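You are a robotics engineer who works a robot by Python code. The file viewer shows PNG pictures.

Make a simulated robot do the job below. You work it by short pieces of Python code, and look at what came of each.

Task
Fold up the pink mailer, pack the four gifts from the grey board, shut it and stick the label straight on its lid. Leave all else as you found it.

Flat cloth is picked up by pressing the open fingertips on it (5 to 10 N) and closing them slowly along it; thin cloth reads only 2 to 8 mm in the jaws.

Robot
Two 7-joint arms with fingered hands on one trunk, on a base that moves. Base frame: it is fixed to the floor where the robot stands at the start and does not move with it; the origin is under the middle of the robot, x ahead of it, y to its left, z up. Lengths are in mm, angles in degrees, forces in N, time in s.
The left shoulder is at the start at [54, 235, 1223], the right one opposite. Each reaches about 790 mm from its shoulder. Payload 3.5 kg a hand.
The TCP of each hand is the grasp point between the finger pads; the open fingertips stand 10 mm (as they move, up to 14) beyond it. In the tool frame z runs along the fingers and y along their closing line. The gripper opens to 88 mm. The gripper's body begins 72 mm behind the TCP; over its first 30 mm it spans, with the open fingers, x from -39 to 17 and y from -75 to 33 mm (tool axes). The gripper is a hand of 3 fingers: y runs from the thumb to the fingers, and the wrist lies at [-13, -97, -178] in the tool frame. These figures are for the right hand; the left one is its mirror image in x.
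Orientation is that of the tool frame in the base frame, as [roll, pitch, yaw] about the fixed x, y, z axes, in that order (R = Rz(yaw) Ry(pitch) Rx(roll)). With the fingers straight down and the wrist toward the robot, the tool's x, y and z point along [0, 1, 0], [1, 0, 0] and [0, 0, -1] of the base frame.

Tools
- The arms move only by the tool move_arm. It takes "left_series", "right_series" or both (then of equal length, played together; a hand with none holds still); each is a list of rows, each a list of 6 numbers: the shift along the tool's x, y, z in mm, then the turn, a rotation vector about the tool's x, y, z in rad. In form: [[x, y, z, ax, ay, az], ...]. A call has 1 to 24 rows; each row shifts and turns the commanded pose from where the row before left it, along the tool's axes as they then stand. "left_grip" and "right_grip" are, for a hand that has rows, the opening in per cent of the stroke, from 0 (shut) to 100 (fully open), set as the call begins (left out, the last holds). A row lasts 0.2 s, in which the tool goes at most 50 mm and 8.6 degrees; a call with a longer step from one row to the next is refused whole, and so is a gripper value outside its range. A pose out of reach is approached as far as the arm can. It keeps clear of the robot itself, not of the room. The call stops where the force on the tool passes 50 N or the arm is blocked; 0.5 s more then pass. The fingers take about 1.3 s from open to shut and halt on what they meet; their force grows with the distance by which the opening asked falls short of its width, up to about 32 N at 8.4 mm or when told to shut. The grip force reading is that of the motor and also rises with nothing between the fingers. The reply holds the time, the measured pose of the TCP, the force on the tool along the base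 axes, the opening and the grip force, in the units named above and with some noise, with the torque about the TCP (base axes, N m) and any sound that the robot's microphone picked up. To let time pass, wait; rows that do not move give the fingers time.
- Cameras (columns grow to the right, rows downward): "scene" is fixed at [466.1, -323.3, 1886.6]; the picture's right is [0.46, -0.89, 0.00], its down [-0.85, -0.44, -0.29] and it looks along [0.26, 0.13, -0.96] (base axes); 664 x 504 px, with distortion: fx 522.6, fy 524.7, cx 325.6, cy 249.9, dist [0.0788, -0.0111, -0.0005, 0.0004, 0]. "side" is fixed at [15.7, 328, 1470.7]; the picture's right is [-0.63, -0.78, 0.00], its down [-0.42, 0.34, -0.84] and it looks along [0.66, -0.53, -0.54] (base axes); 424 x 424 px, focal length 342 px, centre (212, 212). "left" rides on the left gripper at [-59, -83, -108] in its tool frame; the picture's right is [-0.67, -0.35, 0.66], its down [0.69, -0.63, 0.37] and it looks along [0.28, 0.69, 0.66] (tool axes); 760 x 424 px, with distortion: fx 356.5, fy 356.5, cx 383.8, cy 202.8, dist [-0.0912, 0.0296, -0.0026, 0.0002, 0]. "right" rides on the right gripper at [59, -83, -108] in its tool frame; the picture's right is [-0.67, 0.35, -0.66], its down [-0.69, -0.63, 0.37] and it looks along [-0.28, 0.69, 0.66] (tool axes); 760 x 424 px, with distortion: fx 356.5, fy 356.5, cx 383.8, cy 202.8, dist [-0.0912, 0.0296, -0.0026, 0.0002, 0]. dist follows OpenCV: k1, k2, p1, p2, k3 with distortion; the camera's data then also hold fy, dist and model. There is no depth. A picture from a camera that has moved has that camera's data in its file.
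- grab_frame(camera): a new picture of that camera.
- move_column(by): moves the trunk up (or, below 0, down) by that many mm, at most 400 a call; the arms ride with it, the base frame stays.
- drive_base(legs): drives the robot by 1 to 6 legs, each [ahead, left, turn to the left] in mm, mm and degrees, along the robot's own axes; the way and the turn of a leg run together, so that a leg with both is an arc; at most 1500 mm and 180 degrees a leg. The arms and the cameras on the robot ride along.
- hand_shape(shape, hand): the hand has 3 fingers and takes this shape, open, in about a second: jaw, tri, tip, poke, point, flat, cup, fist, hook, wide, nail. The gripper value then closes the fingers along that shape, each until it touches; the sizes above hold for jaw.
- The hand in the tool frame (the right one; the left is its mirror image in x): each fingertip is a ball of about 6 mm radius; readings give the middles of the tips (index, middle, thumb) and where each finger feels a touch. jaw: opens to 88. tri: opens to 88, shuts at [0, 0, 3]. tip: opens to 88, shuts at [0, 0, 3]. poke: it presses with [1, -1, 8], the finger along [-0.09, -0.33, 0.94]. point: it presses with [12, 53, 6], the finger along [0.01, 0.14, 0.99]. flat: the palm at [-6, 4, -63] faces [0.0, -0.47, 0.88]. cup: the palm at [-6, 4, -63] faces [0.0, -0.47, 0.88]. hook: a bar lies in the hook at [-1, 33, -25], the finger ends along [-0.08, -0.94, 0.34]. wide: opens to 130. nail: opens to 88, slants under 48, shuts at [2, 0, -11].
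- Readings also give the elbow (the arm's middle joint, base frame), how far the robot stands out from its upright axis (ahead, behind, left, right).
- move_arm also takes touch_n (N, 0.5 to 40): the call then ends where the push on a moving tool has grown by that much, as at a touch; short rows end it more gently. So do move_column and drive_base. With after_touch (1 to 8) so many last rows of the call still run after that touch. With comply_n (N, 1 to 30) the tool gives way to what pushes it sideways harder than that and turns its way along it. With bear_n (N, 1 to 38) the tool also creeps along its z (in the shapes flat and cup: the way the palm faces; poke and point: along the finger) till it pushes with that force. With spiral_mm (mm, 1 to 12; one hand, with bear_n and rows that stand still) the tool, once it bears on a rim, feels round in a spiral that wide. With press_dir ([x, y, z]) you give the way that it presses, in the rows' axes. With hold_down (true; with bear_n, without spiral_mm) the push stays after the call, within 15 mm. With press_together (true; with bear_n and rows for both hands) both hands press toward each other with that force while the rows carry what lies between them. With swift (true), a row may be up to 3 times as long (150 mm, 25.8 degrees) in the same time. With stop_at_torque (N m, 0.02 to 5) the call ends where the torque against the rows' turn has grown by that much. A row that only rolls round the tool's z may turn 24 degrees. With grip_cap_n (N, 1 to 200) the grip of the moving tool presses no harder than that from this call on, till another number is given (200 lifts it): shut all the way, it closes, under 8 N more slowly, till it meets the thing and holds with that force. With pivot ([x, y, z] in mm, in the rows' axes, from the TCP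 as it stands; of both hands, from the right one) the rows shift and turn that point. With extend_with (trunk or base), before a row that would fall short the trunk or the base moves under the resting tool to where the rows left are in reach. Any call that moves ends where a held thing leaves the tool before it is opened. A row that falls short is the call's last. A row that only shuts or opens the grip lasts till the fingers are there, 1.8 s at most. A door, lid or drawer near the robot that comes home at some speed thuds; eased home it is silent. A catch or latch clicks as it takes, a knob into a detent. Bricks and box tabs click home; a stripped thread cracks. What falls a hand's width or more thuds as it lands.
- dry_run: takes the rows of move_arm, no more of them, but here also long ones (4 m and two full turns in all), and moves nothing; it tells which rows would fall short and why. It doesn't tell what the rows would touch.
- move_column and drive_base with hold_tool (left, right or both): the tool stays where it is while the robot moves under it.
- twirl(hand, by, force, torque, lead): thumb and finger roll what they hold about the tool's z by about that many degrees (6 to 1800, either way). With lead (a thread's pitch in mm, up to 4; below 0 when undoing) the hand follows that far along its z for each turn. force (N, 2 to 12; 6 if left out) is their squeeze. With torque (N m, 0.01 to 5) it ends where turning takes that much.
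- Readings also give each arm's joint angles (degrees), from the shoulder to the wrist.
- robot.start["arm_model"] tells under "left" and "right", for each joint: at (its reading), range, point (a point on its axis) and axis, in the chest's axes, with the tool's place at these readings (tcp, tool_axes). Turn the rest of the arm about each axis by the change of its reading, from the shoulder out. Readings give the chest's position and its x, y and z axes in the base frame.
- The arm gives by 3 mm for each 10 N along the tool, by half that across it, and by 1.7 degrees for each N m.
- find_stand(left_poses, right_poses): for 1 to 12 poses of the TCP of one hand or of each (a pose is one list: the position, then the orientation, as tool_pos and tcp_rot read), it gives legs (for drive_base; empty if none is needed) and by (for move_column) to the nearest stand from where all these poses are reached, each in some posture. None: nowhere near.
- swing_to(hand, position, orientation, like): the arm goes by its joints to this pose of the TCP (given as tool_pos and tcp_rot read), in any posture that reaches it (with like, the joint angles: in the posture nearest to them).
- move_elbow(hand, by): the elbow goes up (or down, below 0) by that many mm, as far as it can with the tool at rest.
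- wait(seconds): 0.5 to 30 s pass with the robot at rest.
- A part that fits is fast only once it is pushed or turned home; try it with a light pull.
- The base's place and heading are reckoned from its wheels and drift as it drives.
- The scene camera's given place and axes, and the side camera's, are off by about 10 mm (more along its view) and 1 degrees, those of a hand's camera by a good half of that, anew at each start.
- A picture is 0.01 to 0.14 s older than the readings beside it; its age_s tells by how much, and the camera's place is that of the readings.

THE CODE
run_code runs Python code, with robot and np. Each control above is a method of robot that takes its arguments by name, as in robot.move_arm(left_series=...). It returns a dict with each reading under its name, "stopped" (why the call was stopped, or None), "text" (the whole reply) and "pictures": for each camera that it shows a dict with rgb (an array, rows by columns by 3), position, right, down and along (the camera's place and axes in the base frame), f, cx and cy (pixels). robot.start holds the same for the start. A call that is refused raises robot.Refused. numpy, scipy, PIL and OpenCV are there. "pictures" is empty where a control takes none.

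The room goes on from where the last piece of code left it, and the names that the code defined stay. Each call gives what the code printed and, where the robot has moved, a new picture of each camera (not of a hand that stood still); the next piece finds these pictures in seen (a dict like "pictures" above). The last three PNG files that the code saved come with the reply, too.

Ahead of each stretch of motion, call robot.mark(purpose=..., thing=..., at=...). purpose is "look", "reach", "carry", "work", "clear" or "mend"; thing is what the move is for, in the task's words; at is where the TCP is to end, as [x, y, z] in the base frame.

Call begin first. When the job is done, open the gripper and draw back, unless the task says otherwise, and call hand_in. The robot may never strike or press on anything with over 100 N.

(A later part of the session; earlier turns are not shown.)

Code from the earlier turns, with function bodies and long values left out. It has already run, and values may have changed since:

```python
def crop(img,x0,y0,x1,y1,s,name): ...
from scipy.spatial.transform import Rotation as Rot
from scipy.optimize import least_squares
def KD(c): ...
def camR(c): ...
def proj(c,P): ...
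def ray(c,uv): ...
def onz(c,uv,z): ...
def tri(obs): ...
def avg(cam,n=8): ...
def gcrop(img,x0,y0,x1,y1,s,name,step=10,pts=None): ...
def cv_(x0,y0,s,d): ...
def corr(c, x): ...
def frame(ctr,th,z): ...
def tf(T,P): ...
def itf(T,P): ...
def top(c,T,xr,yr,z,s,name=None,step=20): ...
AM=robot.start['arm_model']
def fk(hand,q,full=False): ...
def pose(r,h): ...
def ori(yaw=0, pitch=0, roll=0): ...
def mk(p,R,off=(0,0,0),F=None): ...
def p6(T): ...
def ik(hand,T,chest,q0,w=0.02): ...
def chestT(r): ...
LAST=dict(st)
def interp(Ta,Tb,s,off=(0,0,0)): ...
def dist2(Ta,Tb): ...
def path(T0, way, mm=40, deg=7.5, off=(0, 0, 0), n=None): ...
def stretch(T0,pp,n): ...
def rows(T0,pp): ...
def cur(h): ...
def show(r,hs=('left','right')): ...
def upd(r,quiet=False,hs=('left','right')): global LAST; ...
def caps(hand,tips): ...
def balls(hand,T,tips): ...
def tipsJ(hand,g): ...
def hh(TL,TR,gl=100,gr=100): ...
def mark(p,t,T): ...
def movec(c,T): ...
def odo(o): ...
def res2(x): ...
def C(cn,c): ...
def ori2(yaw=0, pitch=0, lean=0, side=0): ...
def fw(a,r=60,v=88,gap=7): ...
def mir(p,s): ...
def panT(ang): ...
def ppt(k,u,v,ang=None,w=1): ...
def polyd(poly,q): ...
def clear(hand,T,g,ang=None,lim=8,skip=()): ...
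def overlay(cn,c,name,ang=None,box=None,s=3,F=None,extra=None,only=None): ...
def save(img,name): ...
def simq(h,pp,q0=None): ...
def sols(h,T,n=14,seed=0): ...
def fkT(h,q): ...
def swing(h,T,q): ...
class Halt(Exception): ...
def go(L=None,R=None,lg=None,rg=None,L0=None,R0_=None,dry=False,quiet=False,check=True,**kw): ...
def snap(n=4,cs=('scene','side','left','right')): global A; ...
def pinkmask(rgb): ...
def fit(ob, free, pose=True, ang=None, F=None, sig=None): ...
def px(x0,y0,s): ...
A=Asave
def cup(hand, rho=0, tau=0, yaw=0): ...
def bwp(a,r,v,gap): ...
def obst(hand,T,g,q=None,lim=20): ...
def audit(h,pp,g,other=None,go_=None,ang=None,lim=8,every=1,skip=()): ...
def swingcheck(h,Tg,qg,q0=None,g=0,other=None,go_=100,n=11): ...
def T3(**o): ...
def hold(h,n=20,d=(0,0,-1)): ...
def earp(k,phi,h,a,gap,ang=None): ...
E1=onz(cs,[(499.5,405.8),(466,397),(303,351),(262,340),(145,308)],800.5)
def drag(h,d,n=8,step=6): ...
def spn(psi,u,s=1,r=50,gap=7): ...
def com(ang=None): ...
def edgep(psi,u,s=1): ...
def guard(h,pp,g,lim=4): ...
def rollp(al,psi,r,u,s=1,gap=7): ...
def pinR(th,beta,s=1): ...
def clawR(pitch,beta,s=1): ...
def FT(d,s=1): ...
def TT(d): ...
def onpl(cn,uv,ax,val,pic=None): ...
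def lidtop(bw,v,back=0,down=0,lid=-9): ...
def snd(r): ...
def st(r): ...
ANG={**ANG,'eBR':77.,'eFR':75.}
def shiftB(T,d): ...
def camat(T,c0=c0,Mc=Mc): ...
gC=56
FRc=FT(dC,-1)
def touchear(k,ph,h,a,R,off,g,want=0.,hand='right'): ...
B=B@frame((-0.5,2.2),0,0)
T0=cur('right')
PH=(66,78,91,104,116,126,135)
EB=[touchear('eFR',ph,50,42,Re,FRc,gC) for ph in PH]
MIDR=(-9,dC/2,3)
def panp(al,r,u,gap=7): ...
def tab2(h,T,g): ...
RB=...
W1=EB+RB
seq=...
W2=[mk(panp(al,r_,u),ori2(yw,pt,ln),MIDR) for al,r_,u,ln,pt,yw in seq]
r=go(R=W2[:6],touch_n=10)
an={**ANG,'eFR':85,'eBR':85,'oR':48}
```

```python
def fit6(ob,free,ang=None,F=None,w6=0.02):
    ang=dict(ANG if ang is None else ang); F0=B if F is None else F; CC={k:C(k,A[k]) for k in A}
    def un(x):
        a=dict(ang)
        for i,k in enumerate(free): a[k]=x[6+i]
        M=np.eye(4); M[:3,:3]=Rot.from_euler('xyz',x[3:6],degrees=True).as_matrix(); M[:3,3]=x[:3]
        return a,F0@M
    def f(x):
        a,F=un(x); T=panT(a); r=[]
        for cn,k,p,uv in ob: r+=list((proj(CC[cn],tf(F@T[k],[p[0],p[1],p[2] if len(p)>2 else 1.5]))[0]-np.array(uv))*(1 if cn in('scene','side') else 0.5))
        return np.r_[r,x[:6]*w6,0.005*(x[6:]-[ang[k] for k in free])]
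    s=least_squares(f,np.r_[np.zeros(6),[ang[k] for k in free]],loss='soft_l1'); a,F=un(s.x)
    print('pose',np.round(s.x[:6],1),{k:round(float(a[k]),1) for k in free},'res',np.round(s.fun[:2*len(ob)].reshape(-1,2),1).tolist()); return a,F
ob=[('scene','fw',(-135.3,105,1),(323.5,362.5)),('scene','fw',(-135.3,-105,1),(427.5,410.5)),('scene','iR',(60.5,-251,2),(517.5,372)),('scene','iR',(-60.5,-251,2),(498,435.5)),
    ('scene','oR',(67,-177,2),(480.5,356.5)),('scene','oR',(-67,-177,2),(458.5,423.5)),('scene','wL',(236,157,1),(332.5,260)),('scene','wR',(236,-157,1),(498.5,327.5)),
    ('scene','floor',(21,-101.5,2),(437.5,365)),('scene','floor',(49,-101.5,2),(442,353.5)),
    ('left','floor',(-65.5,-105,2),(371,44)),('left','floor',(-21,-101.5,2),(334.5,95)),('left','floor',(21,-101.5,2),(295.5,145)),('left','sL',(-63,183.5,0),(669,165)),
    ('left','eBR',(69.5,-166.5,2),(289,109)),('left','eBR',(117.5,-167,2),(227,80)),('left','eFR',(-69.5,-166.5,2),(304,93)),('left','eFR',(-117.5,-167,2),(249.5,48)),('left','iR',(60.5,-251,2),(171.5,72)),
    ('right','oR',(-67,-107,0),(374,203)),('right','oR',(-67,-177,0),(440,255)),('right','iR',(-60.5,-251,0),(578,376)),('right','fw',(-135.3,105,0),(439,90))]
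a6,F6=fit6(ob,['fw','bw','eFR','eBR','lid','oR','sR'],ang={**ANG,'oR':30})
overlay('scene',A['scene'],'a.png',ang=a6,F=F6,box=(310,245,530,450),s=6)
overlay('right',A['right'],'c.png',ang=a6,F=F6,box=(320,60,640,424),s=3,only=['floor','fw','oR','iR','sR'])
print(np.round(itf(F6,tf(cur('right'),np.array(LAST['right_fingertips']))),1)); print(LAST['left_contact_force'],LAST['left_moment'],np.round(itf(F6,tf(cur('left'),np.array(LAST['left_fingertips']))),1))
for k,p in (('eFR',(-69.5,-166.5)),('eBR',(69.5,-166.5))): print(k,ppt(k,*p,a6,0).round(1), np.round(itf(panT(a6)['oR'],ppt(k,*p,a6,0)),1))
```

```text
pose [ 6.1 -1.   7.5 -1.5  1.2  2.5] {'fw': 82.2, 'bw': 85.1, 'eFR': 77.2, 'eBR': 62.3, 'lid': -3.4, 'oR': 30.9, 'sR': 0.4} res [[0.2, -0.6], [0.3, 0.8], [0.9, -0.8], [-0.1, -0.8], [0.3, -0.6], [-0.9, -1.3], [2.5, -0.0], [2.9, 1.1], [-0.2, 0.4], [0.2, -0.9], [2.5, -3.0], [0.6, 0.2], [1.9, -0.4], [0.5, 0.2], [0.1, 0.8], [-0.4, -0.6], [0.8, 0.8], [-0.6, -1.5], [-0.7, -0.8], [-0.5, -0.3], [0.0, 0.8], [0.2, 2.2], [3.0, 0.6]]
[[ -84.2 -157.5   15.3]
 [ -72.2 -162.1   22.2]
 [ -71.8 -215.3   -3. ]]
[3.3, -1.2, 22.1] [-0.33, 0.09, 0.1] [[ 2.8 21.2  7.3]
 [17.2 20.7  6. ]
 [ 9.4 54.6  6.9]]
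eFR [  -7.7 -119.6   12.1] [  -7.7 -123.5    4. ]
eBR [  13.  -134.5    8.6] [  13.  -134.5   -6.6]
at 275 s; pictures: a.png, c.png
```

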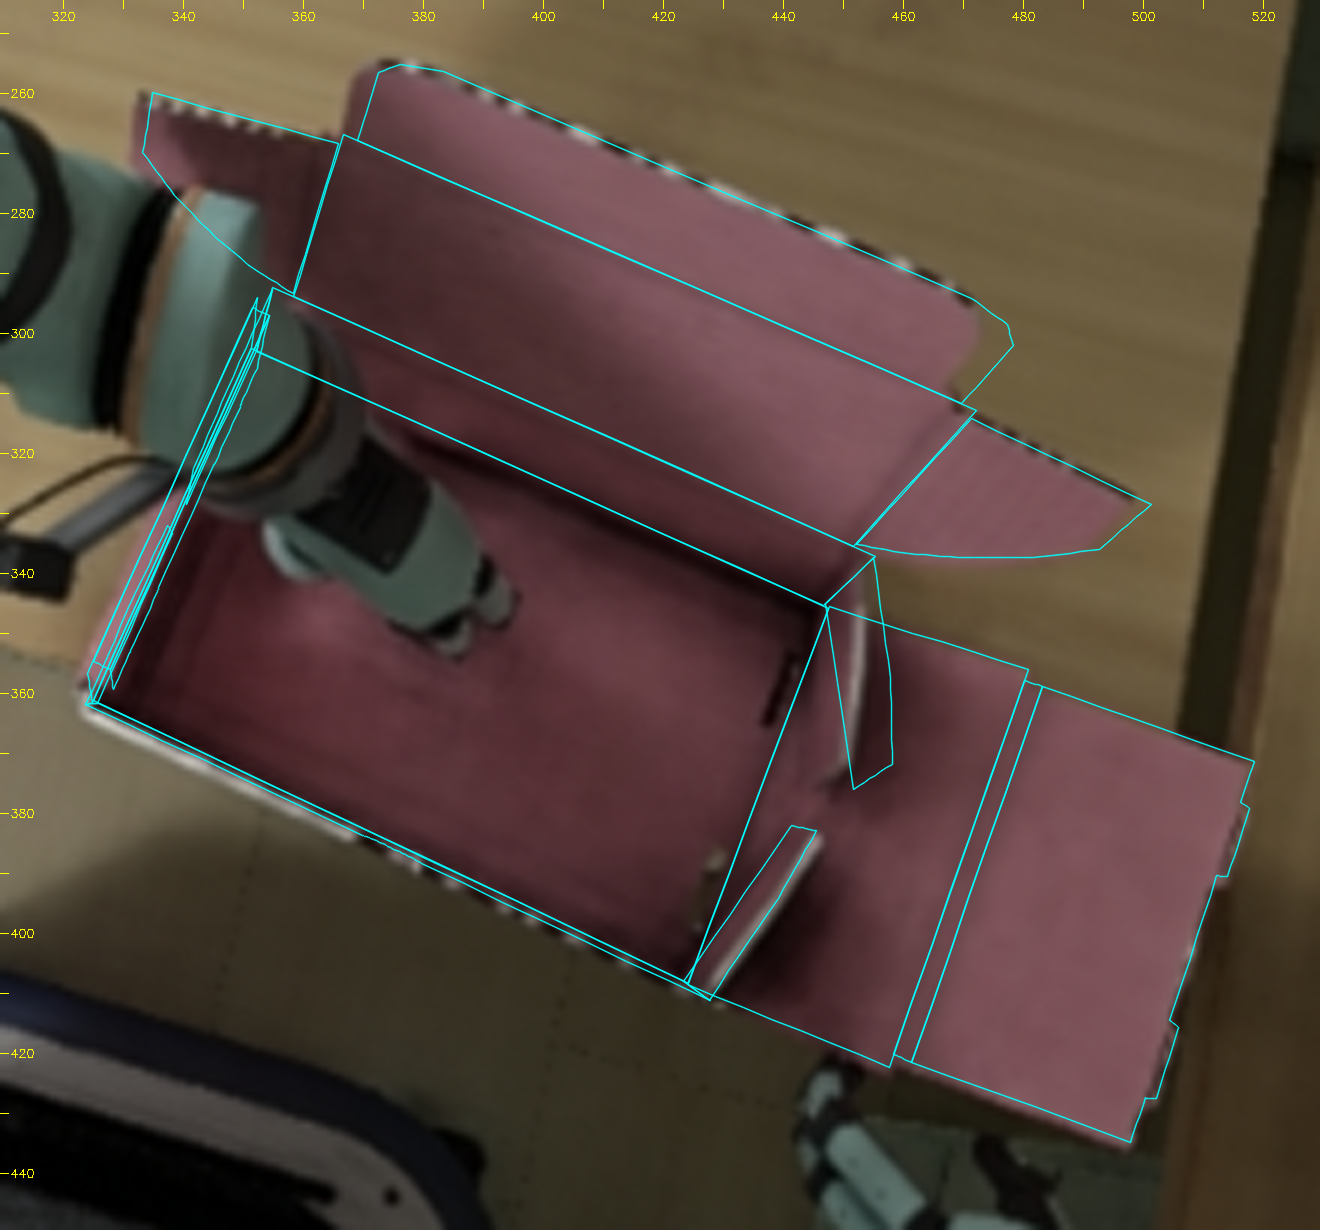

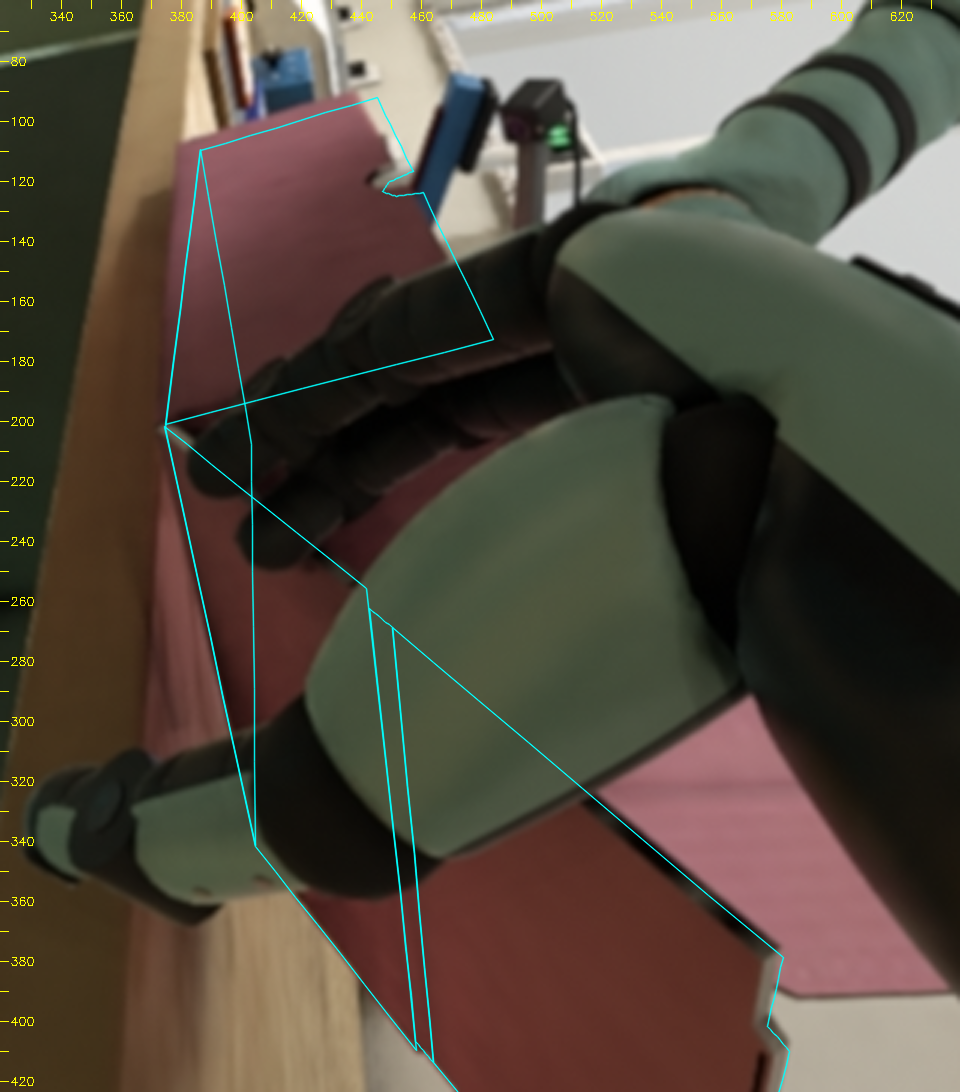

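```python
T0=cur('right')
tipnow=np.array(LAST['right_fingertips'][1]); print(tipnow, np.round(itf(F6,tf(T0,MIDR)),1))
Fy=B@frame((5,-1),2.5,0)
def Fmix(s): return interp(F6,Fy,s,(0,0,0))
seq=[(39,58,-72,10,32,24,0.1),(47,58,-71,10,32,27,.3),(55,58,-69,10,31,31,.55),(62,59,-66,9.5,29,36,.8),(69,61,-61,8.5,25,41,1),(75,63,-53,7.5,20,46,1),(80,65,-42,7,14,50,1)]
W3=[]
for al,r_,u,gp,ln,pt,s in seq:
    Tt=mk(panp(al,r_,u,gp),ori2(88-2.5*(1-s),pt,ln),MIDR,F=Fmix(s)); Tr=mk((0,0,0),ori2(88+2*s,pt,ln)); 
    T=Tr.copy(); T[:3,3]=np.ravel(tf(Tt,MIDR))-T[:3,:3]@np.array(MIDR); W3.append(T)
Bs=B
for T,s,q in zip(W3,seq,simq('right',W3)):
    B=Fmix(s[-1]); print(s[0],np.round(itf(Bs,tf(T,MIDR))),clear('right',T,gC,{**ANG,'oR':s[0],'eFR':max(77,s[0]),'eBR':max(76,s[0])},lim=3),tab2('right',T,gC),q[0],q[1],q[2])
B=Bs
print([np.round(dist2(a_,b_),1).tolist() for a_,b_ in zip([T0]+W3,W3)])
nx=[mk(rollp(90,ps,42,0,-1),clawR(pt,be,-1),FRc) for ps,pt,be in [(0,50,0),(30,48,0),(60,46,0),(90,40,0),(120,30,0),(150,15,0),(180,0,0)]]
for q in simq('right',W3+nx)[len(W3):]: print(q)
print(AM['right']['range'])
```

```text
[-8.9 27.5  2.8] [ -72.5 -159.    23.2]
39 [ -58. -162.   42.] [('oR', 'midD', 2.6)] (24, 'cam') [17, 84, -76, 124, 44, 24, -52] 0.0 [-179, -533, 352]
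47 [ -58. -157.   46.] [('oR', 'midD', 2.3)] (22, 'cam') [21, 84, -80, 122, 38, 28, -47] 0.0 [-171, -530, 352]
55 [ -57. -152.   49.] [('oR', 'midD', 1.6)] (17, 'cam') [25, 83, -84, 119, 30, 33, -41] 0.0 [-160, -525, 349]
62 [ -54. -147.   51.] [('oR', 'midD', 0.8)] (11, 'cam') [30, 81, -88, 115, 23, 40, -35] 0.0 [-147, -518, 344]
69 [ -50. -140.   55.] [('oR', 'midD', 0.8), ('sR', 'midD', 1.1), ('iR', 'midD', 1.3)] (7, 'cam') [34, 78, -91, 111, 17, 47, -28] 0.0 [-133, -509, 338]
75 [ -42. -134.   60.] [('oR', 'midD', 0.0), ('sR', 'midD', 1.0), ('iR', 'midD', 2.1)] (4, 'cam') [37, 75, -93, 106, 13, 55, -22] 0.0 [-121, -499, 330]
80 [ -31. -128.   64.] [('oR', 'midD', -0.5), ('sR', 'midD', 1.1), ('iR', 'midD', 2.6)] (3, 'cam') [39, 72, -95, 101, 10, 62, -16] 0.0 [-109, -489, 321]
[[4.4, 2.8], [6.0, 3.0], [6.6, 4.1], [7.1, 5.4], [8.9, 6.4], [11.1, 7.1], [11.8, 7.2]]
([50, 75, -98, 104, 14, 60, 5], np.float64(0.0), [-88, -483, 357])
([52, 74, -97, 106, 17, 53, 6], np.float64(0.0), [-80, -477, 354])
([52, 71, -97, 106, 19, 48, 7], np.float64(0.0), [-72, -467, 344])
([54, 69, -99, 107, 21, 39, 10], np.float64(0.0), [-65, -460, 345])
([59, 69, -103, 110, 24, 27, 15], np.float64(0.0), [-54, -454, 358])
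([72, 69, -114, 115, 29, 10, 24], np.float64(0.0), [-33, -437, 394])
([87, 64, -127, 119, 37, -4, 31], np.float64(0.0), [-8, -401, 438])
[[-66.0, 170.0], [-23.0, 147.0], [-147.0, 147.0], [2.0, 144.0], [-164.0, 164.0], [-164.0, 164.0], [-172.0, 172.0]]
at 275 s; pictures: none, as the robot has not moved
```

```python
seq=[(39,58,-72,10,32,23,0.1),(47,58,-71,10,31,25,.3),(55,58,-68.5,10,29,28,.55),(62,59,-65,9.5,26,32,.8),(69,61,-60,8.5,21,36,1),(75,63,-52,7.5,15,40,1),(80,65,-41,7,9,43,1)]
W3=[]
for al,r_,u,gp,ln,pt,s in seq:
    Tt=mk(panp(al,r_,u,gp),ori2(88-2.5*(1-s),pt,ln),MIDR,F=Fmix(s)); Tr=mk((0,0,0),ori2(88+2*s,pt,ln)); 
    T=Tr.copy(); T[:3,3]=np.ravel(tf(Tt,MIDR))-T[:3,:3]@np.array(MIDR); W3.append(T)
for T,s,q in zip(W3,seq,simq('right',W3)):
    B=Fmix(s[-1]); print(s[0],clear('right',T,gC,{**ANG,'oR':s[0],'eFR':max(77,s[0]),'eBR':max(76,s[0])},lim=3),tab2('right',T,gC),q[0])
B=Bs
assert min(tab2('right',T,gC)[0] for T in W3)>14
mark('work','right side wall of the mailer',W3[-1])
r=go(R=W3,R0_=shiftB(T0,(0.3,0.4,1.2)),touch_n=12); snd(r)
snap(6)
an={**ANG,'eFR':88,'eBR':88,'oR':80}
overlay('scene',A['scene'],'a.png',ang=an,F=Fy,box=(310,245,520,450),s=6)
overlay('right',A['right'],'c.png',ang=an,F=Fy,s=2,only=['floor','fw','oR','iR','sR'])
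overlay('left',A['left'],'b.png',ang=an,F=Fy,box=(100,0,460,220),s=4,only=['floor','fw','oR','iR','sR','eFR','eBR'])
```

```text
39 [('oR', 'midD', 2.5)] (26, 'cam') [16, 84, -75, 124, 46, 23, -53]
47 [('oR', 'midD', 2.0)] (28, 'cam') [20, 84, -78, 124, 42, 24, -48]
55 [('oR', 'midD', 0.8)] (27, 'cam') [25, 84, -83, 122, 35, 28, -41]
62 [('oR', 'midD', -0.9), ('sR', 'midD', 1.8), ('iR', 'midD', 2.9)] (25, 'cam') [31, 82, -88, 119, 28, 34, -32]
69 [('oR', 'midD', 0.1), ('sR', 'midD', -0.6), ('iR', 'midD', -0.6)] (25, 'cam') [36, 81, -93, 115, 22, 39, -23]
75 [('oR', 'midD', 0.0), ('sR', 'midD', 0.3), ('iR', 'midP', -0.5)] (27, 'cam') [41, 78, -96, 111, 18, 46, -15]
80 [('oR', 'idxD', -0.7), ('sR', 'midD', 0.8), ('iR', 'midD', 1.8)] (30, 'cam') [44, 76, -98, 107, 15, 51, -8]
t 277.6 stopped None
right tcpB [ -37.6 -150.1   48. ] F [-0.9 -0.2  0.1] w 50.7 ff 0.1 tipsB [[-45.7, -125.4, 65.7], [-30.7, -124.9, 68.3], [-33.5, -170.1, 24.9]] q [42.0, 76.0, -97.0, 108.0, 15.0, 51.0, -9.0] elb [513.0, -882.0, 1146.0]
  > left_still pressing with: 20
  > left_touch: [[-8.0, 20.2, 9.9], [8.0, 17.1, 10.0], [-3.3, -22.3, 9.5]]
  > right joints allow a turn about the tool's z of: [140.0, -140.0]
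SOUND: []
at 278 s; pictures: scene, right, left, side, a.png, c.png, b.png
```

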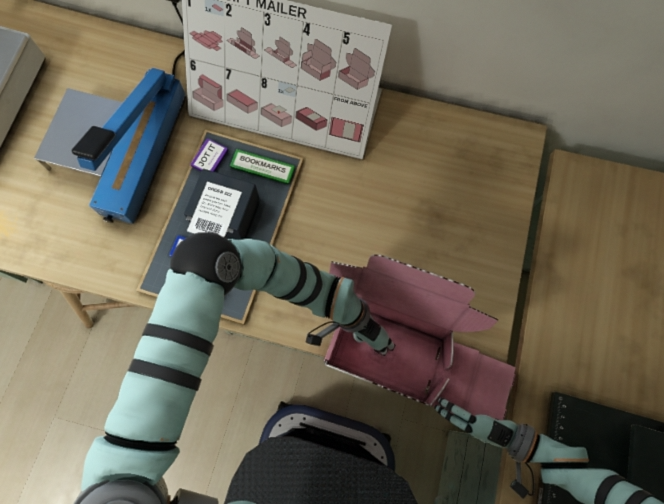

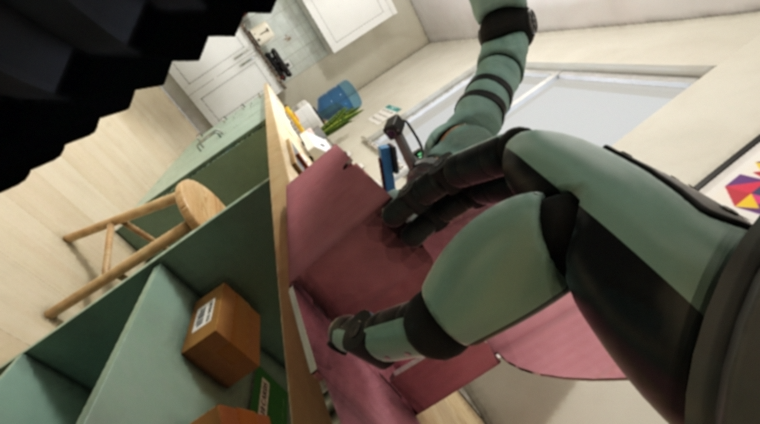

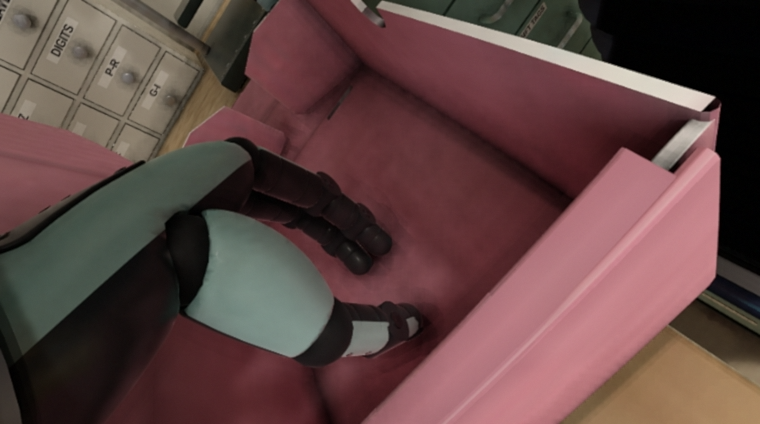

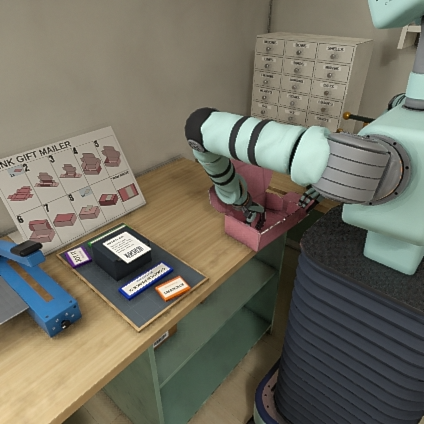

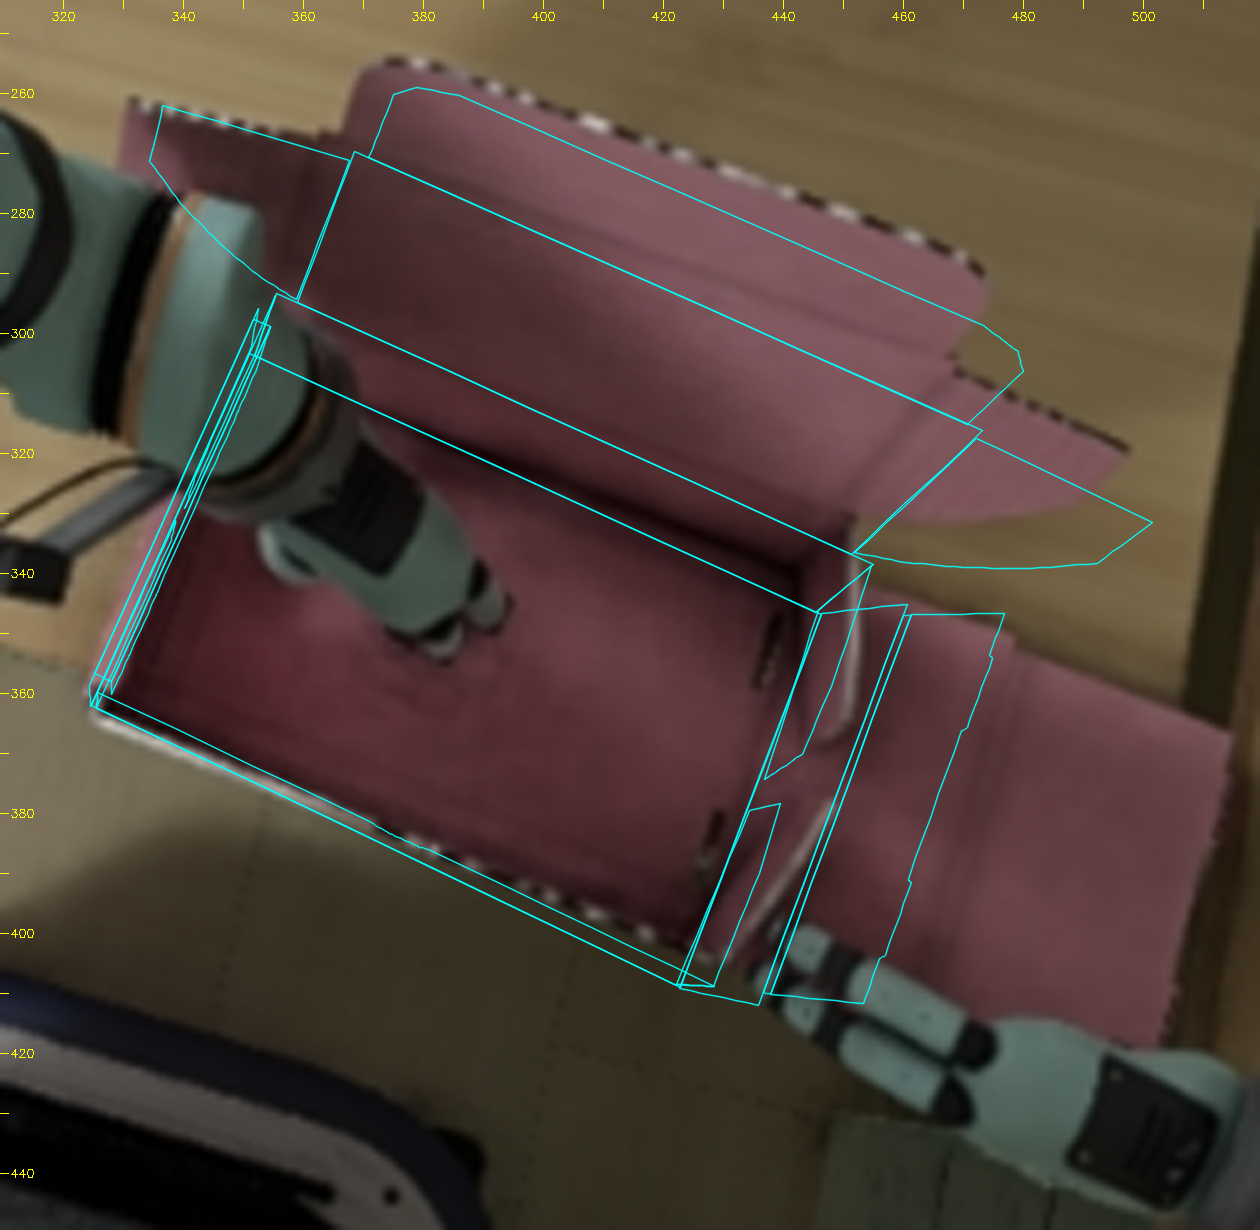

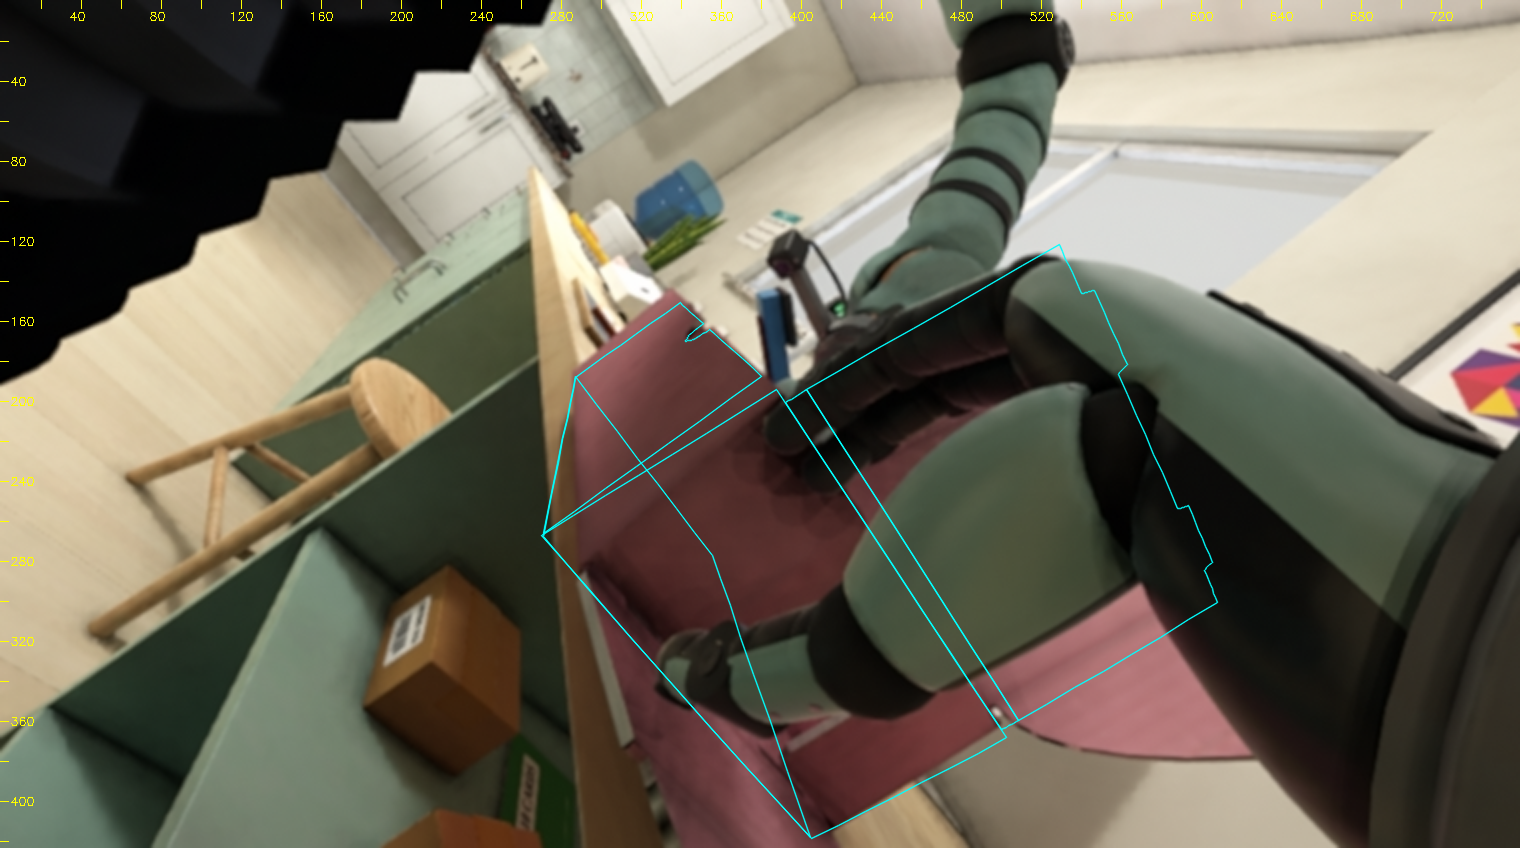

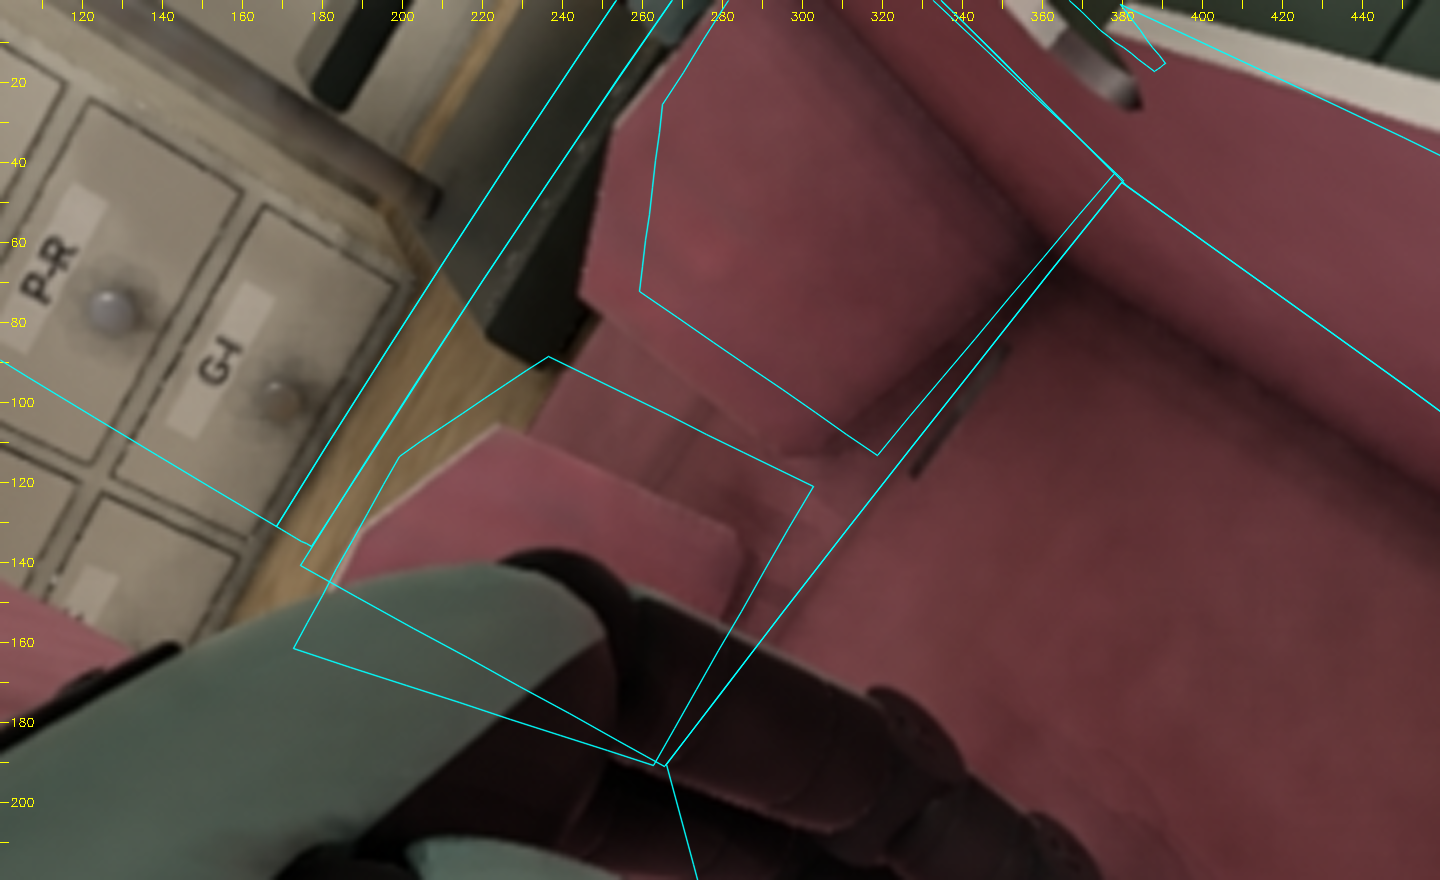

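```python
ob=[('scene','fw',(-135.3,105,1),(325,363.5)),('scene','fw',(-135.3,-105,1),(429.5,405)),('scene','iR',(60.5,-251,2),(515,367)),
    ('scene','oR',(67,-177,2),(478.5,350.5)),('scene','wL',(236,157,1),(331,261)),('scene','wR',(236,-157,1),(497.5,319)),
    ('scene','floor',(21,-101.5,2),(435.7,359)),('scene','floor',(49,-101.5,2),(439,346.7)),('scene','floor',(-21,-101.5,2),(429,379.5)),
    ('left','floor',(-65.5,-105,2),(363,64)),('left','floor',(-21,-101.5,2),(327.5,119)),('left','floor',(-49,-101.5,2),(351,86)),('left','sL',(-63,183.5,0),(623,147)),('left','oL',(-67,107,0),(716,279)),
    ('left','eBR',(117.5,-167,2),(223.5,105.5)),('left','eFR',(-69.5,-166.5,2),(296,113)),('left','eFR',(-117.5,-167,2),(244,73)),('left','fw',(-135.3,105,2),(700,111)),
    ('right','oR',(-67,-107,1),(290,286)),('right','oR',(-67,-177,1),(313,372)),('right','fw',(-135.3,105,0),(336,145))]
a6,F6=fit6(ob,['fw','bw','eFR','eBR','lid','oR'],ang={**ANG,'oR':3},F=B@frame((10,0),6,0))
a,F=fit(ob,['fw','bw','eFR','eBR','lid','oR'],ang={**ANG,'oR':3},F=B@frame((10,0),6,0))
overlay('scene',A['scene'],'a.png',ang=a,F=F,box=(310,245,530,450),s=6)
overlay('right',A['right'],'c.png',ang=a,F=F,box=(240,120,560,424),s=3,only=['floor','fw','oR','iR','sR','eFR'])
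print(np.round(itf(F,E1[[0,-1]])), np.degrees(np.arctan2(F[1,0],F[0,0])))
```

```text
pose [0.7 3.  0.6 0.5 1.3 0.8] {'fw': 85.4, 'bw': 88.2, 'eFR': 68.2, 'eBR': 55.6, 'lid': -10.2, 'oR': 7.7} res [[0.9, -0.9], [2.3, -1.3], [0.3, -0.5], [0.1, -0.0], [0.5, 0.6], [1.4, -0.2], [-0.0, 0.2], [0.5, -0.6], [0.9, -0.3], [0.6, -1.3], [0.0, -0.8], [0.3, -1.3], [-0.5, -0.3], [-0.0, 0.2], [0.1, 0.1], [2.4, 0.3], [0.0, -0.3], [1.8, 0.4], [-0.5, 0.1], [0.5, 1.1], [1.4, 0.0]]
shift [1.2 1.2 0.8] {'fw': np.float64(85.0), 'bw': np.float64(83.7), 'eFR': np.float64(70.1), 'eBR': np.float64(80.0), 'lid': np.float64(-4.1), 'oR': np.float64(8.0)} res [[1.1, 0.2], [2.4, -0.2], [1.7, -0.3], [1.3, 0.1], [0.7, 0.8], [2.2, -0.2], [0.9, 0.3], [1.5, -0.5], [1.7, -0.2], [0.5, -0.9], [-0.5, -0.9], [0.1, -1.1], [0.9, -0.0], [-4.4, -0.1], [0.0, -0.0], [1.7, 0.6], [-0.2, -0.7], [1.8, 1.1], [-1.1, 1.8], [0.6, 2.9], [-0.1, 0.4]]
[[ -21. -243.    0.]
 [ -91.  500.    0.]] 6.022463337491927
at 278 s; pictures: a.png, c.png
```

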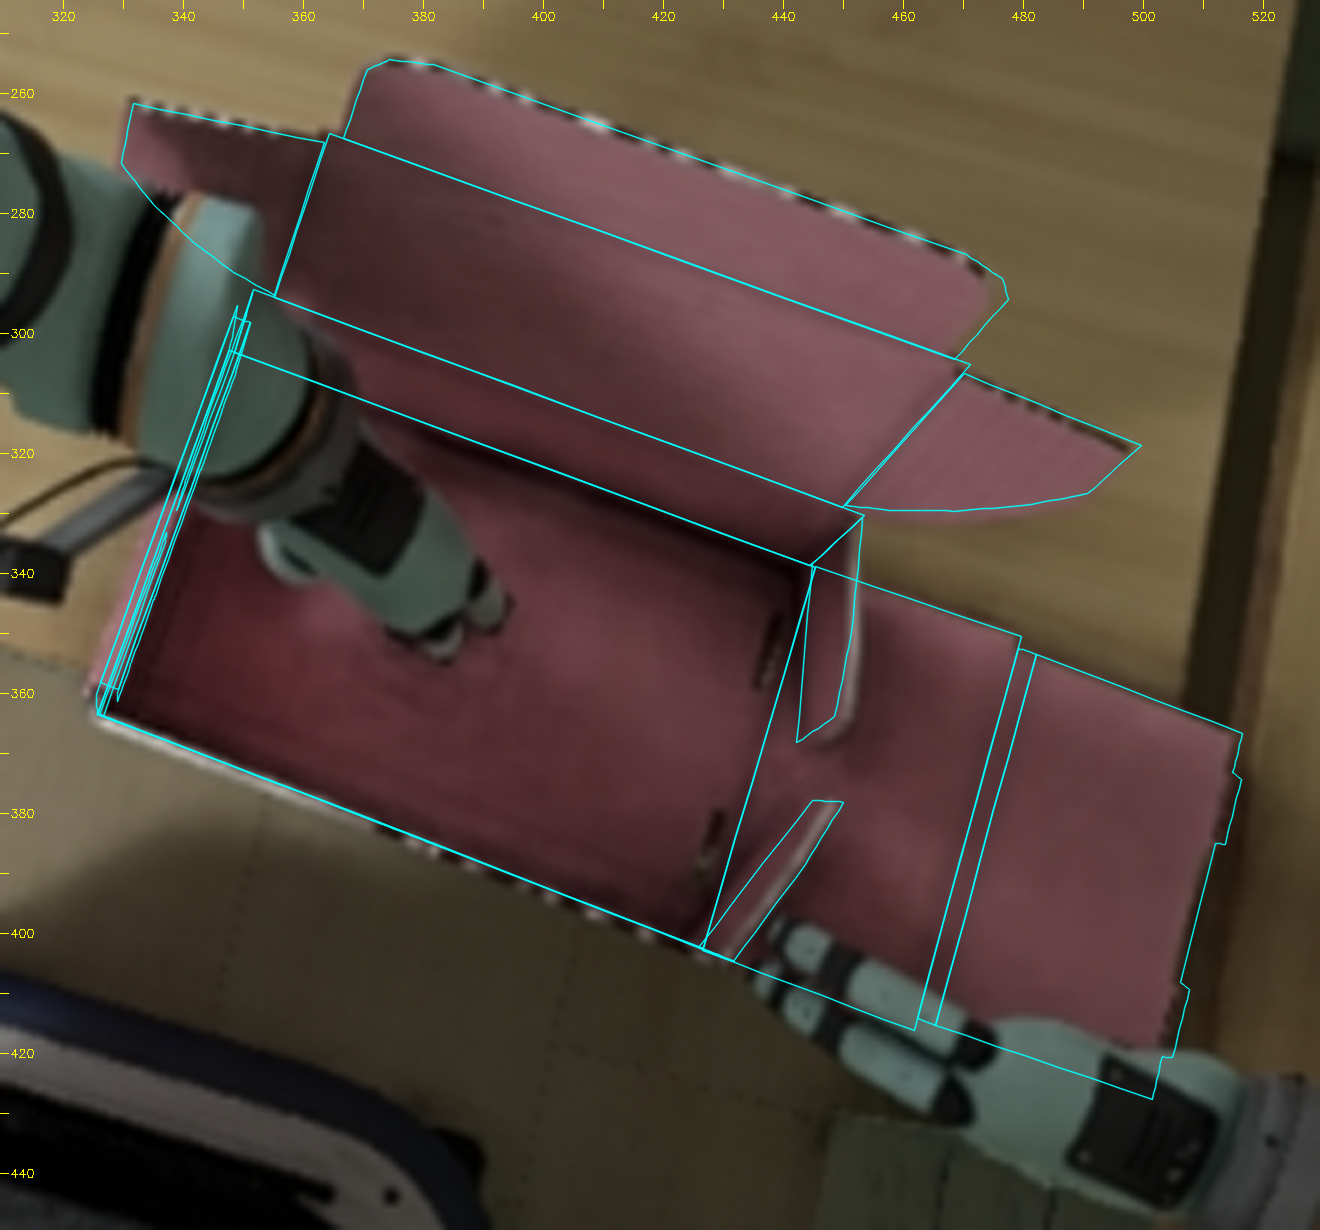

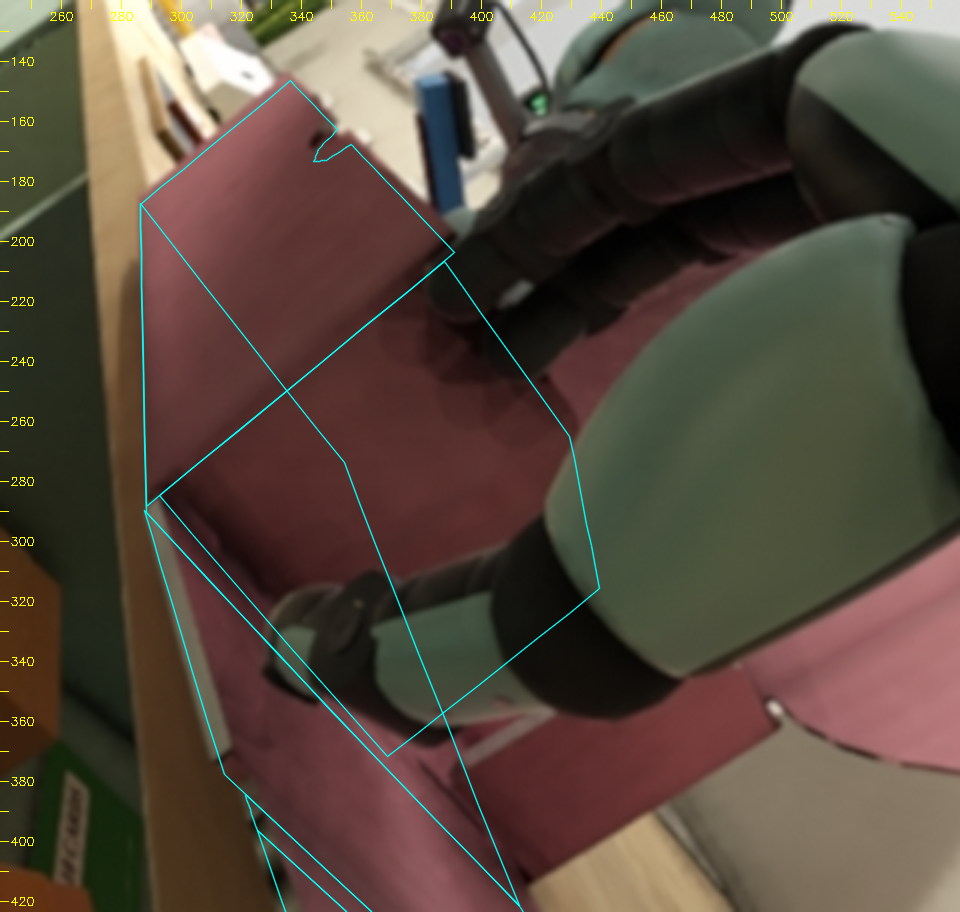

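```python
B=F@frame((-1,2),0,0); ANG.update(a); ANG['eBR']=77
gD=40; dD=13+.866*gD; MD=np.array([-9,dD/2,3.])
cp=caps('right',tipsJ('right',gD)); tipc,midc=cp[2][0],cp[2][1]; ld=(tipc-midc)/np.linalg.norm(tipc-midc); print(ld)
def hookpose(al,r_,pt,ln,yw=90,back=0,up=20,ue=-63):
    R=ori2(yw,pt,ln); a_=np.radians(al); er=np.array([0,-np.cos(a_),np.sin(a_)]); n=np.array([0,np.sin(a_),np.cos(a_)])
    E=panp(al,r_,ue,1); m=np.cross(R@ld,er); m/=np.linalg.norm(m); m*=np.sign(m@n) if abs(m@n)>.05 else 1
    tip=E-(6.5+back)*m+up*(R@ld); gap=-(tip-[0,-107,1])@n
    if gap<7: tip-=(7-gap)*n
    return mk(tip,R,MD),np.degrees(np.arccos(m@n))*np.sign(m[0]),gap
seq=[(8,0,42,84),(14,0,42,84),(21,2,42,84),(29,5,41,85),(38,9,40,86),(47,14,38,87),(56,20,35,88),(64,26,31,89),(71,32,26,90),(77,37,20,90),(82,41,13,90)]
W3=[]
for al,pt,ln,yw in seq:
    T,th,gap=hookpose(al,84,pt,ln,yw); W3.append(T)
    print(al,round(th),round(gap,1),np.round(itf(B,tf(T,MD))),clear('right',T,gD,{**ANG,'oR':al,'eFR':max(77,al),'eBR':max(77,al)},lim=3),tab2('right',T,gD))
T0=cur('right'); print(np.round(itf(B,tf(T0,MD))))
Tpre=hookpose(8,84,0,42,84,back=12)[0]
AP=path(T0,[mk((-88,-150,58),ori2(84,30,17),MD),mk((-100,-185,25),ori2(84,12,30),MD),Tpre],40,8.4)
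print()
for T,q in zip(AP+W3,simq('right',AP+W3)): print(np.round(itf(B,tf(T,MD))),clear('right',T,gD,lim=8) if len(q) and any(T is x for x in AP) else '',tab2('right',T,gD),q[0],q[1])
```

```text
[ 0.05744817 -0.47674982  0.8771598 ]
8 57 20.2 [ -58. -200.   -6.] [('sR', 'midD', 2.9), ('iR', 'midD', -0.2)] (-1, 'cam')
14 58 20.7 [ -58. -199.    3.] [('sR', 'midD', 3.0), ('iR', 'midD', -0.2)] (8, 'cam')
21 58 21.2 [ -58. -196.   12.] [('iR', 'midD', -0.2)] (15, 'cam')
29 58 21.4 [ -58. -190.   23.] [('iR', 'midD', -0.2)] (24, 'cam')
38 56 20.8 [ -58. -183.   34.] [('iR', 'midD', -0.2)] (31, 'cam')
47 54 19.5 [ -57. -173.   43.] [('iR', 'midD', -0.2)] (36, 'cam')
56 49 17.1 [ -58. -161.   51.] [('sR', 'midD', 2.5), ('iR', 'midD', -0.1)] (39, 'cam')
64 43 14.3 [ -58. -150.   56.] [('sR', 'midD', 1.6), ('iR', 'midD', -0.0)] (39, 'cam')
71 32 11.4 [ -59. -139.   60.] [('oR', 'midD', 2.5), ('sR', 'midD', 1.0), ('iR', 'midD', 0.0)] (37, 'cam')
77 14 8.7 [ -59. -130.   62.] [('oR', 'midD', 0.9), ('sR', 'midD', 0.5), ('iR', 'midP', -0.4)] (35, 'cam')
82 -26 5.3 [ -57. -123.   64.] [('oR', 'midD', -0.5), ('sR', 'midD', 0.1), ('iR', 'midP', 0.3)] (35, 'cam')
[ -56. -128.   64.]

[ -72. -139.   61.] [] (41, 'cam') [41, 81, -96, 114, 18, 43, -12] 0.0
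[ -88. -150.   58.] [] (49, 'cam') [37, 85, -94, 120, 22, 34, -18] 0.0
[ -92. -162.   47.] [] (45, 'cam') [31, 87, -89, 123, 30, 27, -27] 0.0
[ -96. -173.   36.] [] (41, 'cam') [20, 87, -79, 125, 41, 20, -40] 0.0
[-100. -185.   25.] [] (35, 'cam') [2, 85, -60, 127, 51, 11, -54] 0.0
[ -84. -193.    6.] [] (15, 'cam') [-15, 74, -40, 124, 49, 0, -56] 0.0
[ -68. -201.  -13.] [] (-7, 'cam') [-21, 62, -30, 121, 42, -7, -58] 0.0
[ -58. -200.   -6.]  (-1, 'cam') [-20, 63, -30, 122, 43, -9, -57] 0.0
[ -58. -199.    3.]  (8, 'cam') [-21, 63, -28, 123, 44, -11, -56] 0.0
[ -58. -196.   12.]  (15, 'cam') [-19, 66, -30, 124, 45, -8, -56] 0.0
[ -58. -190.   23.]  (24, 'cam') [-15, 72, -35, 125, 47, -4, -55] 0.0
[ -58. -183.   34.]  (31, 'cam') [-7, 78, -44, 125, 46, 3, -53] 0.0
[ -57. -173.   43.]  (36, 'cam') [7, 83, -58, 124, 40, 11, -46] 0.0
[ -58. -161.   51.]  (39, 'cam') [21, 85, -73, 122, 28, 19, -33] 0.0
[ -58. -150.   56.]  (39, 'cam') [31, 84, -82, 119, 18, 27, -23] 0.0
[ -59. -139.   60.]  (37, 'cam') [38, 81, -89, 115, 11, 36, -14] 0.0
[ -59. -130.   62.]  (35, 'cam') [41, 79, -92, 111, 7, 43, -8] 0.0
[ -57. -123.   64.]  (35, 'cam') [44, 76, -94, 107, 5, 50, -2] 0.0
at 278 s; pictures: none, as the robot has not moved
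```

```python
res=[]
for r_,ue in ((62,-67),(84,-63)):
  for yw in (70,80,90,100,110,120):
    for pt in (-35,-25,-15,-5,5):
      for ln in (35,42,50,58):
        T,th,gap=hookpose(8,r_,pt,ln,yw,back=9,up=18,ue=ue)
        t2=tab2('right',T,gD)[0]; cl_=clear('right',T,gD,lim=5)
        if t2>=14 and not [c for c in cl_ if c[0]!='cover' or c[2]<14]:
            q,e=ik('right',T,chestT(LAST),np.array([-20,60,-30,122,43,-9,-57.]))
            if e<1: res.append((round(th),r_,yw,pt,ln,t2,cl_,np.round(q).astype(int).tolist()))
res.sort(key=lambda t:t[0]); [print(x) for x in res[:40]];
```

```text
(21, 62, 110, -25, 58, 22, [('cover', 'wrist', 25.0)], [-33, 25, -22, 128, -4, -36, -67])
(23, 84, 110, -35, 50, 25, [('cover', 'wrist', 20.1)], [-31, 25, -23, 131, -6, -54, -56])
(28, 62, 110, -25, 50, 38, [], [-28, 33, -26, 132, 6, -52, -57])
(28, 84, 110, -25, 50, 20, [], [-28, 37, -23, 132, 9, -50, -56])
(30, 84, 110, -35, 42, 27, [], [-25, 31, -26, 134, 8, -70, -49])
(32, 62, 110, -15, 50, 26, [], [-24, 45, -27, 131, 19, -44, -57])
(32, 84, 110, -15, 50, 16, [], [-24, 50, -24, 130, 21, -41, -57])
(33, 62, 100, -25, 58, 25, [('cover', 'wrist', 23.9)], [-36, 21, -19, 127, 0, -31, -67])
(35, 62, 110, -25, 42, 40, [], [-21, 39, -28, 134, 18, -66, -48])
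(35, 62, 110, -5, 50, 19, [], [-18, 58, -31, 128, 31, -32, -61])
(35, 84, 110, -5, 50, 15, [], [-18, 62, -30, 127, 33, -28, -62])
(36, 62, 110, -35, 35, 46, [], [-19, 29, -29, 135, 17, -85, -44])
(36, 84, 110, -35, 35, 27, [], [-19, 35, -27, 136, 20, -83, -42])
(39, 62, 110, -15, 42, 38, [], [-17, 52, -30, 133, 29, -54, -49])
(39, 84, 100, -35, 50, 24, [('cover', 'wrist', 18.2)], [-34, 20, -21, 132, -4, -51, -53])
(40, 62, 100, -25, 50, 37, [], [-31, 28, -23, 131, 6, -47, -55])
(40, 84, 100, -25, 50, 19, [], [-32, 32, -20, 132, 10, -45, -54])
(41, 62, 100, -15, 50, 17, [], [-28, 41, -23, 130, 19, -38, -57])
(41, 84, 100, -15, 50, 15, [], [-28, 45, -21, 129, 22, -35, -57])
(42, 62, 110, -25, 35, 41, [], [-15, 44, -31, 135, 30, -75, -40])
(42, 62, 110, -5, 42, 34, [], [-11, 63, -34, 129, 41, -38, -55])
(45, 62, 90, -25, 58, 35, [('cover', 'wrist', 21.9)], [-39, 17, -17, 127, 4, -26, -67])
(45, 62, 110, 5, 42, 23, [], [1, 73, -48, 124, 58, -20, -71])
(45, 84, 90, -25, 58, 14, [], [-38, 21, -15, 127, 7, -25, -66])
(46, 62, 110, -15, 35, 38, [], [-10, 57, -33, 133, 39, -60, -42])
(47, 62, 100, -25, 42, 40, [], [-25, 35, -25, 134, 17, -61, -45])
(47, 84, 100, -25, 42, 20, [], [-26, 40, -23, 134, 20, -59, -44])
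(48, 62, 100, -15, 42, 35, [], [-22, 47, -26, 132, 27, -48, -47])
(48, 84, 100, -15, 42, 16, [], [-23, 52, -24, 131, 30, -45, -47])
(49, 62, 90, -15, 50, 17, [], [-32, 36, -20, 128, 19, -32, -57])
(49, 62, 100, -5, 42, 21, [], [-17, 59, -30, 128, 38, -32, -54])
(49, 62, 110, -5, 35, 38, [], [-5, 66, -38, 129, 51, -42, -52])
(49, 84, 100, -5, 42, 16, [], [-18, 64, -29, 127, 41, -27, -55])
(50, 62, 80, -15, 58, 23, [], [-36, 28, -18, 122, 20, -12, -70])
(51, 62, 70, -5, 58, 18, [], [-31, 40, -26, 115, 30, 10, -73])
(52, 62, 90, -25, 50, 42, [], [-35, 24, -20, 131, 7, -42, -53])
(52, 62, 100, -35, 35, 46, [], [-22, 26, -27, 136, 16, -84, -39])
(52, 62, 110, 5, 35, 34, [], [2, 72, -45, 123, 75, -29, -77])
(52, 84, 90, -25, 50, 20, [], [-34, 28, -17, 131, 11, -41, -53])
(53, 62, 100, -25, 35, 41, [], [-19, 41, -27, 136, 27, -72, -36])
at 278 s; pictures: none, as the robot has not moved
```

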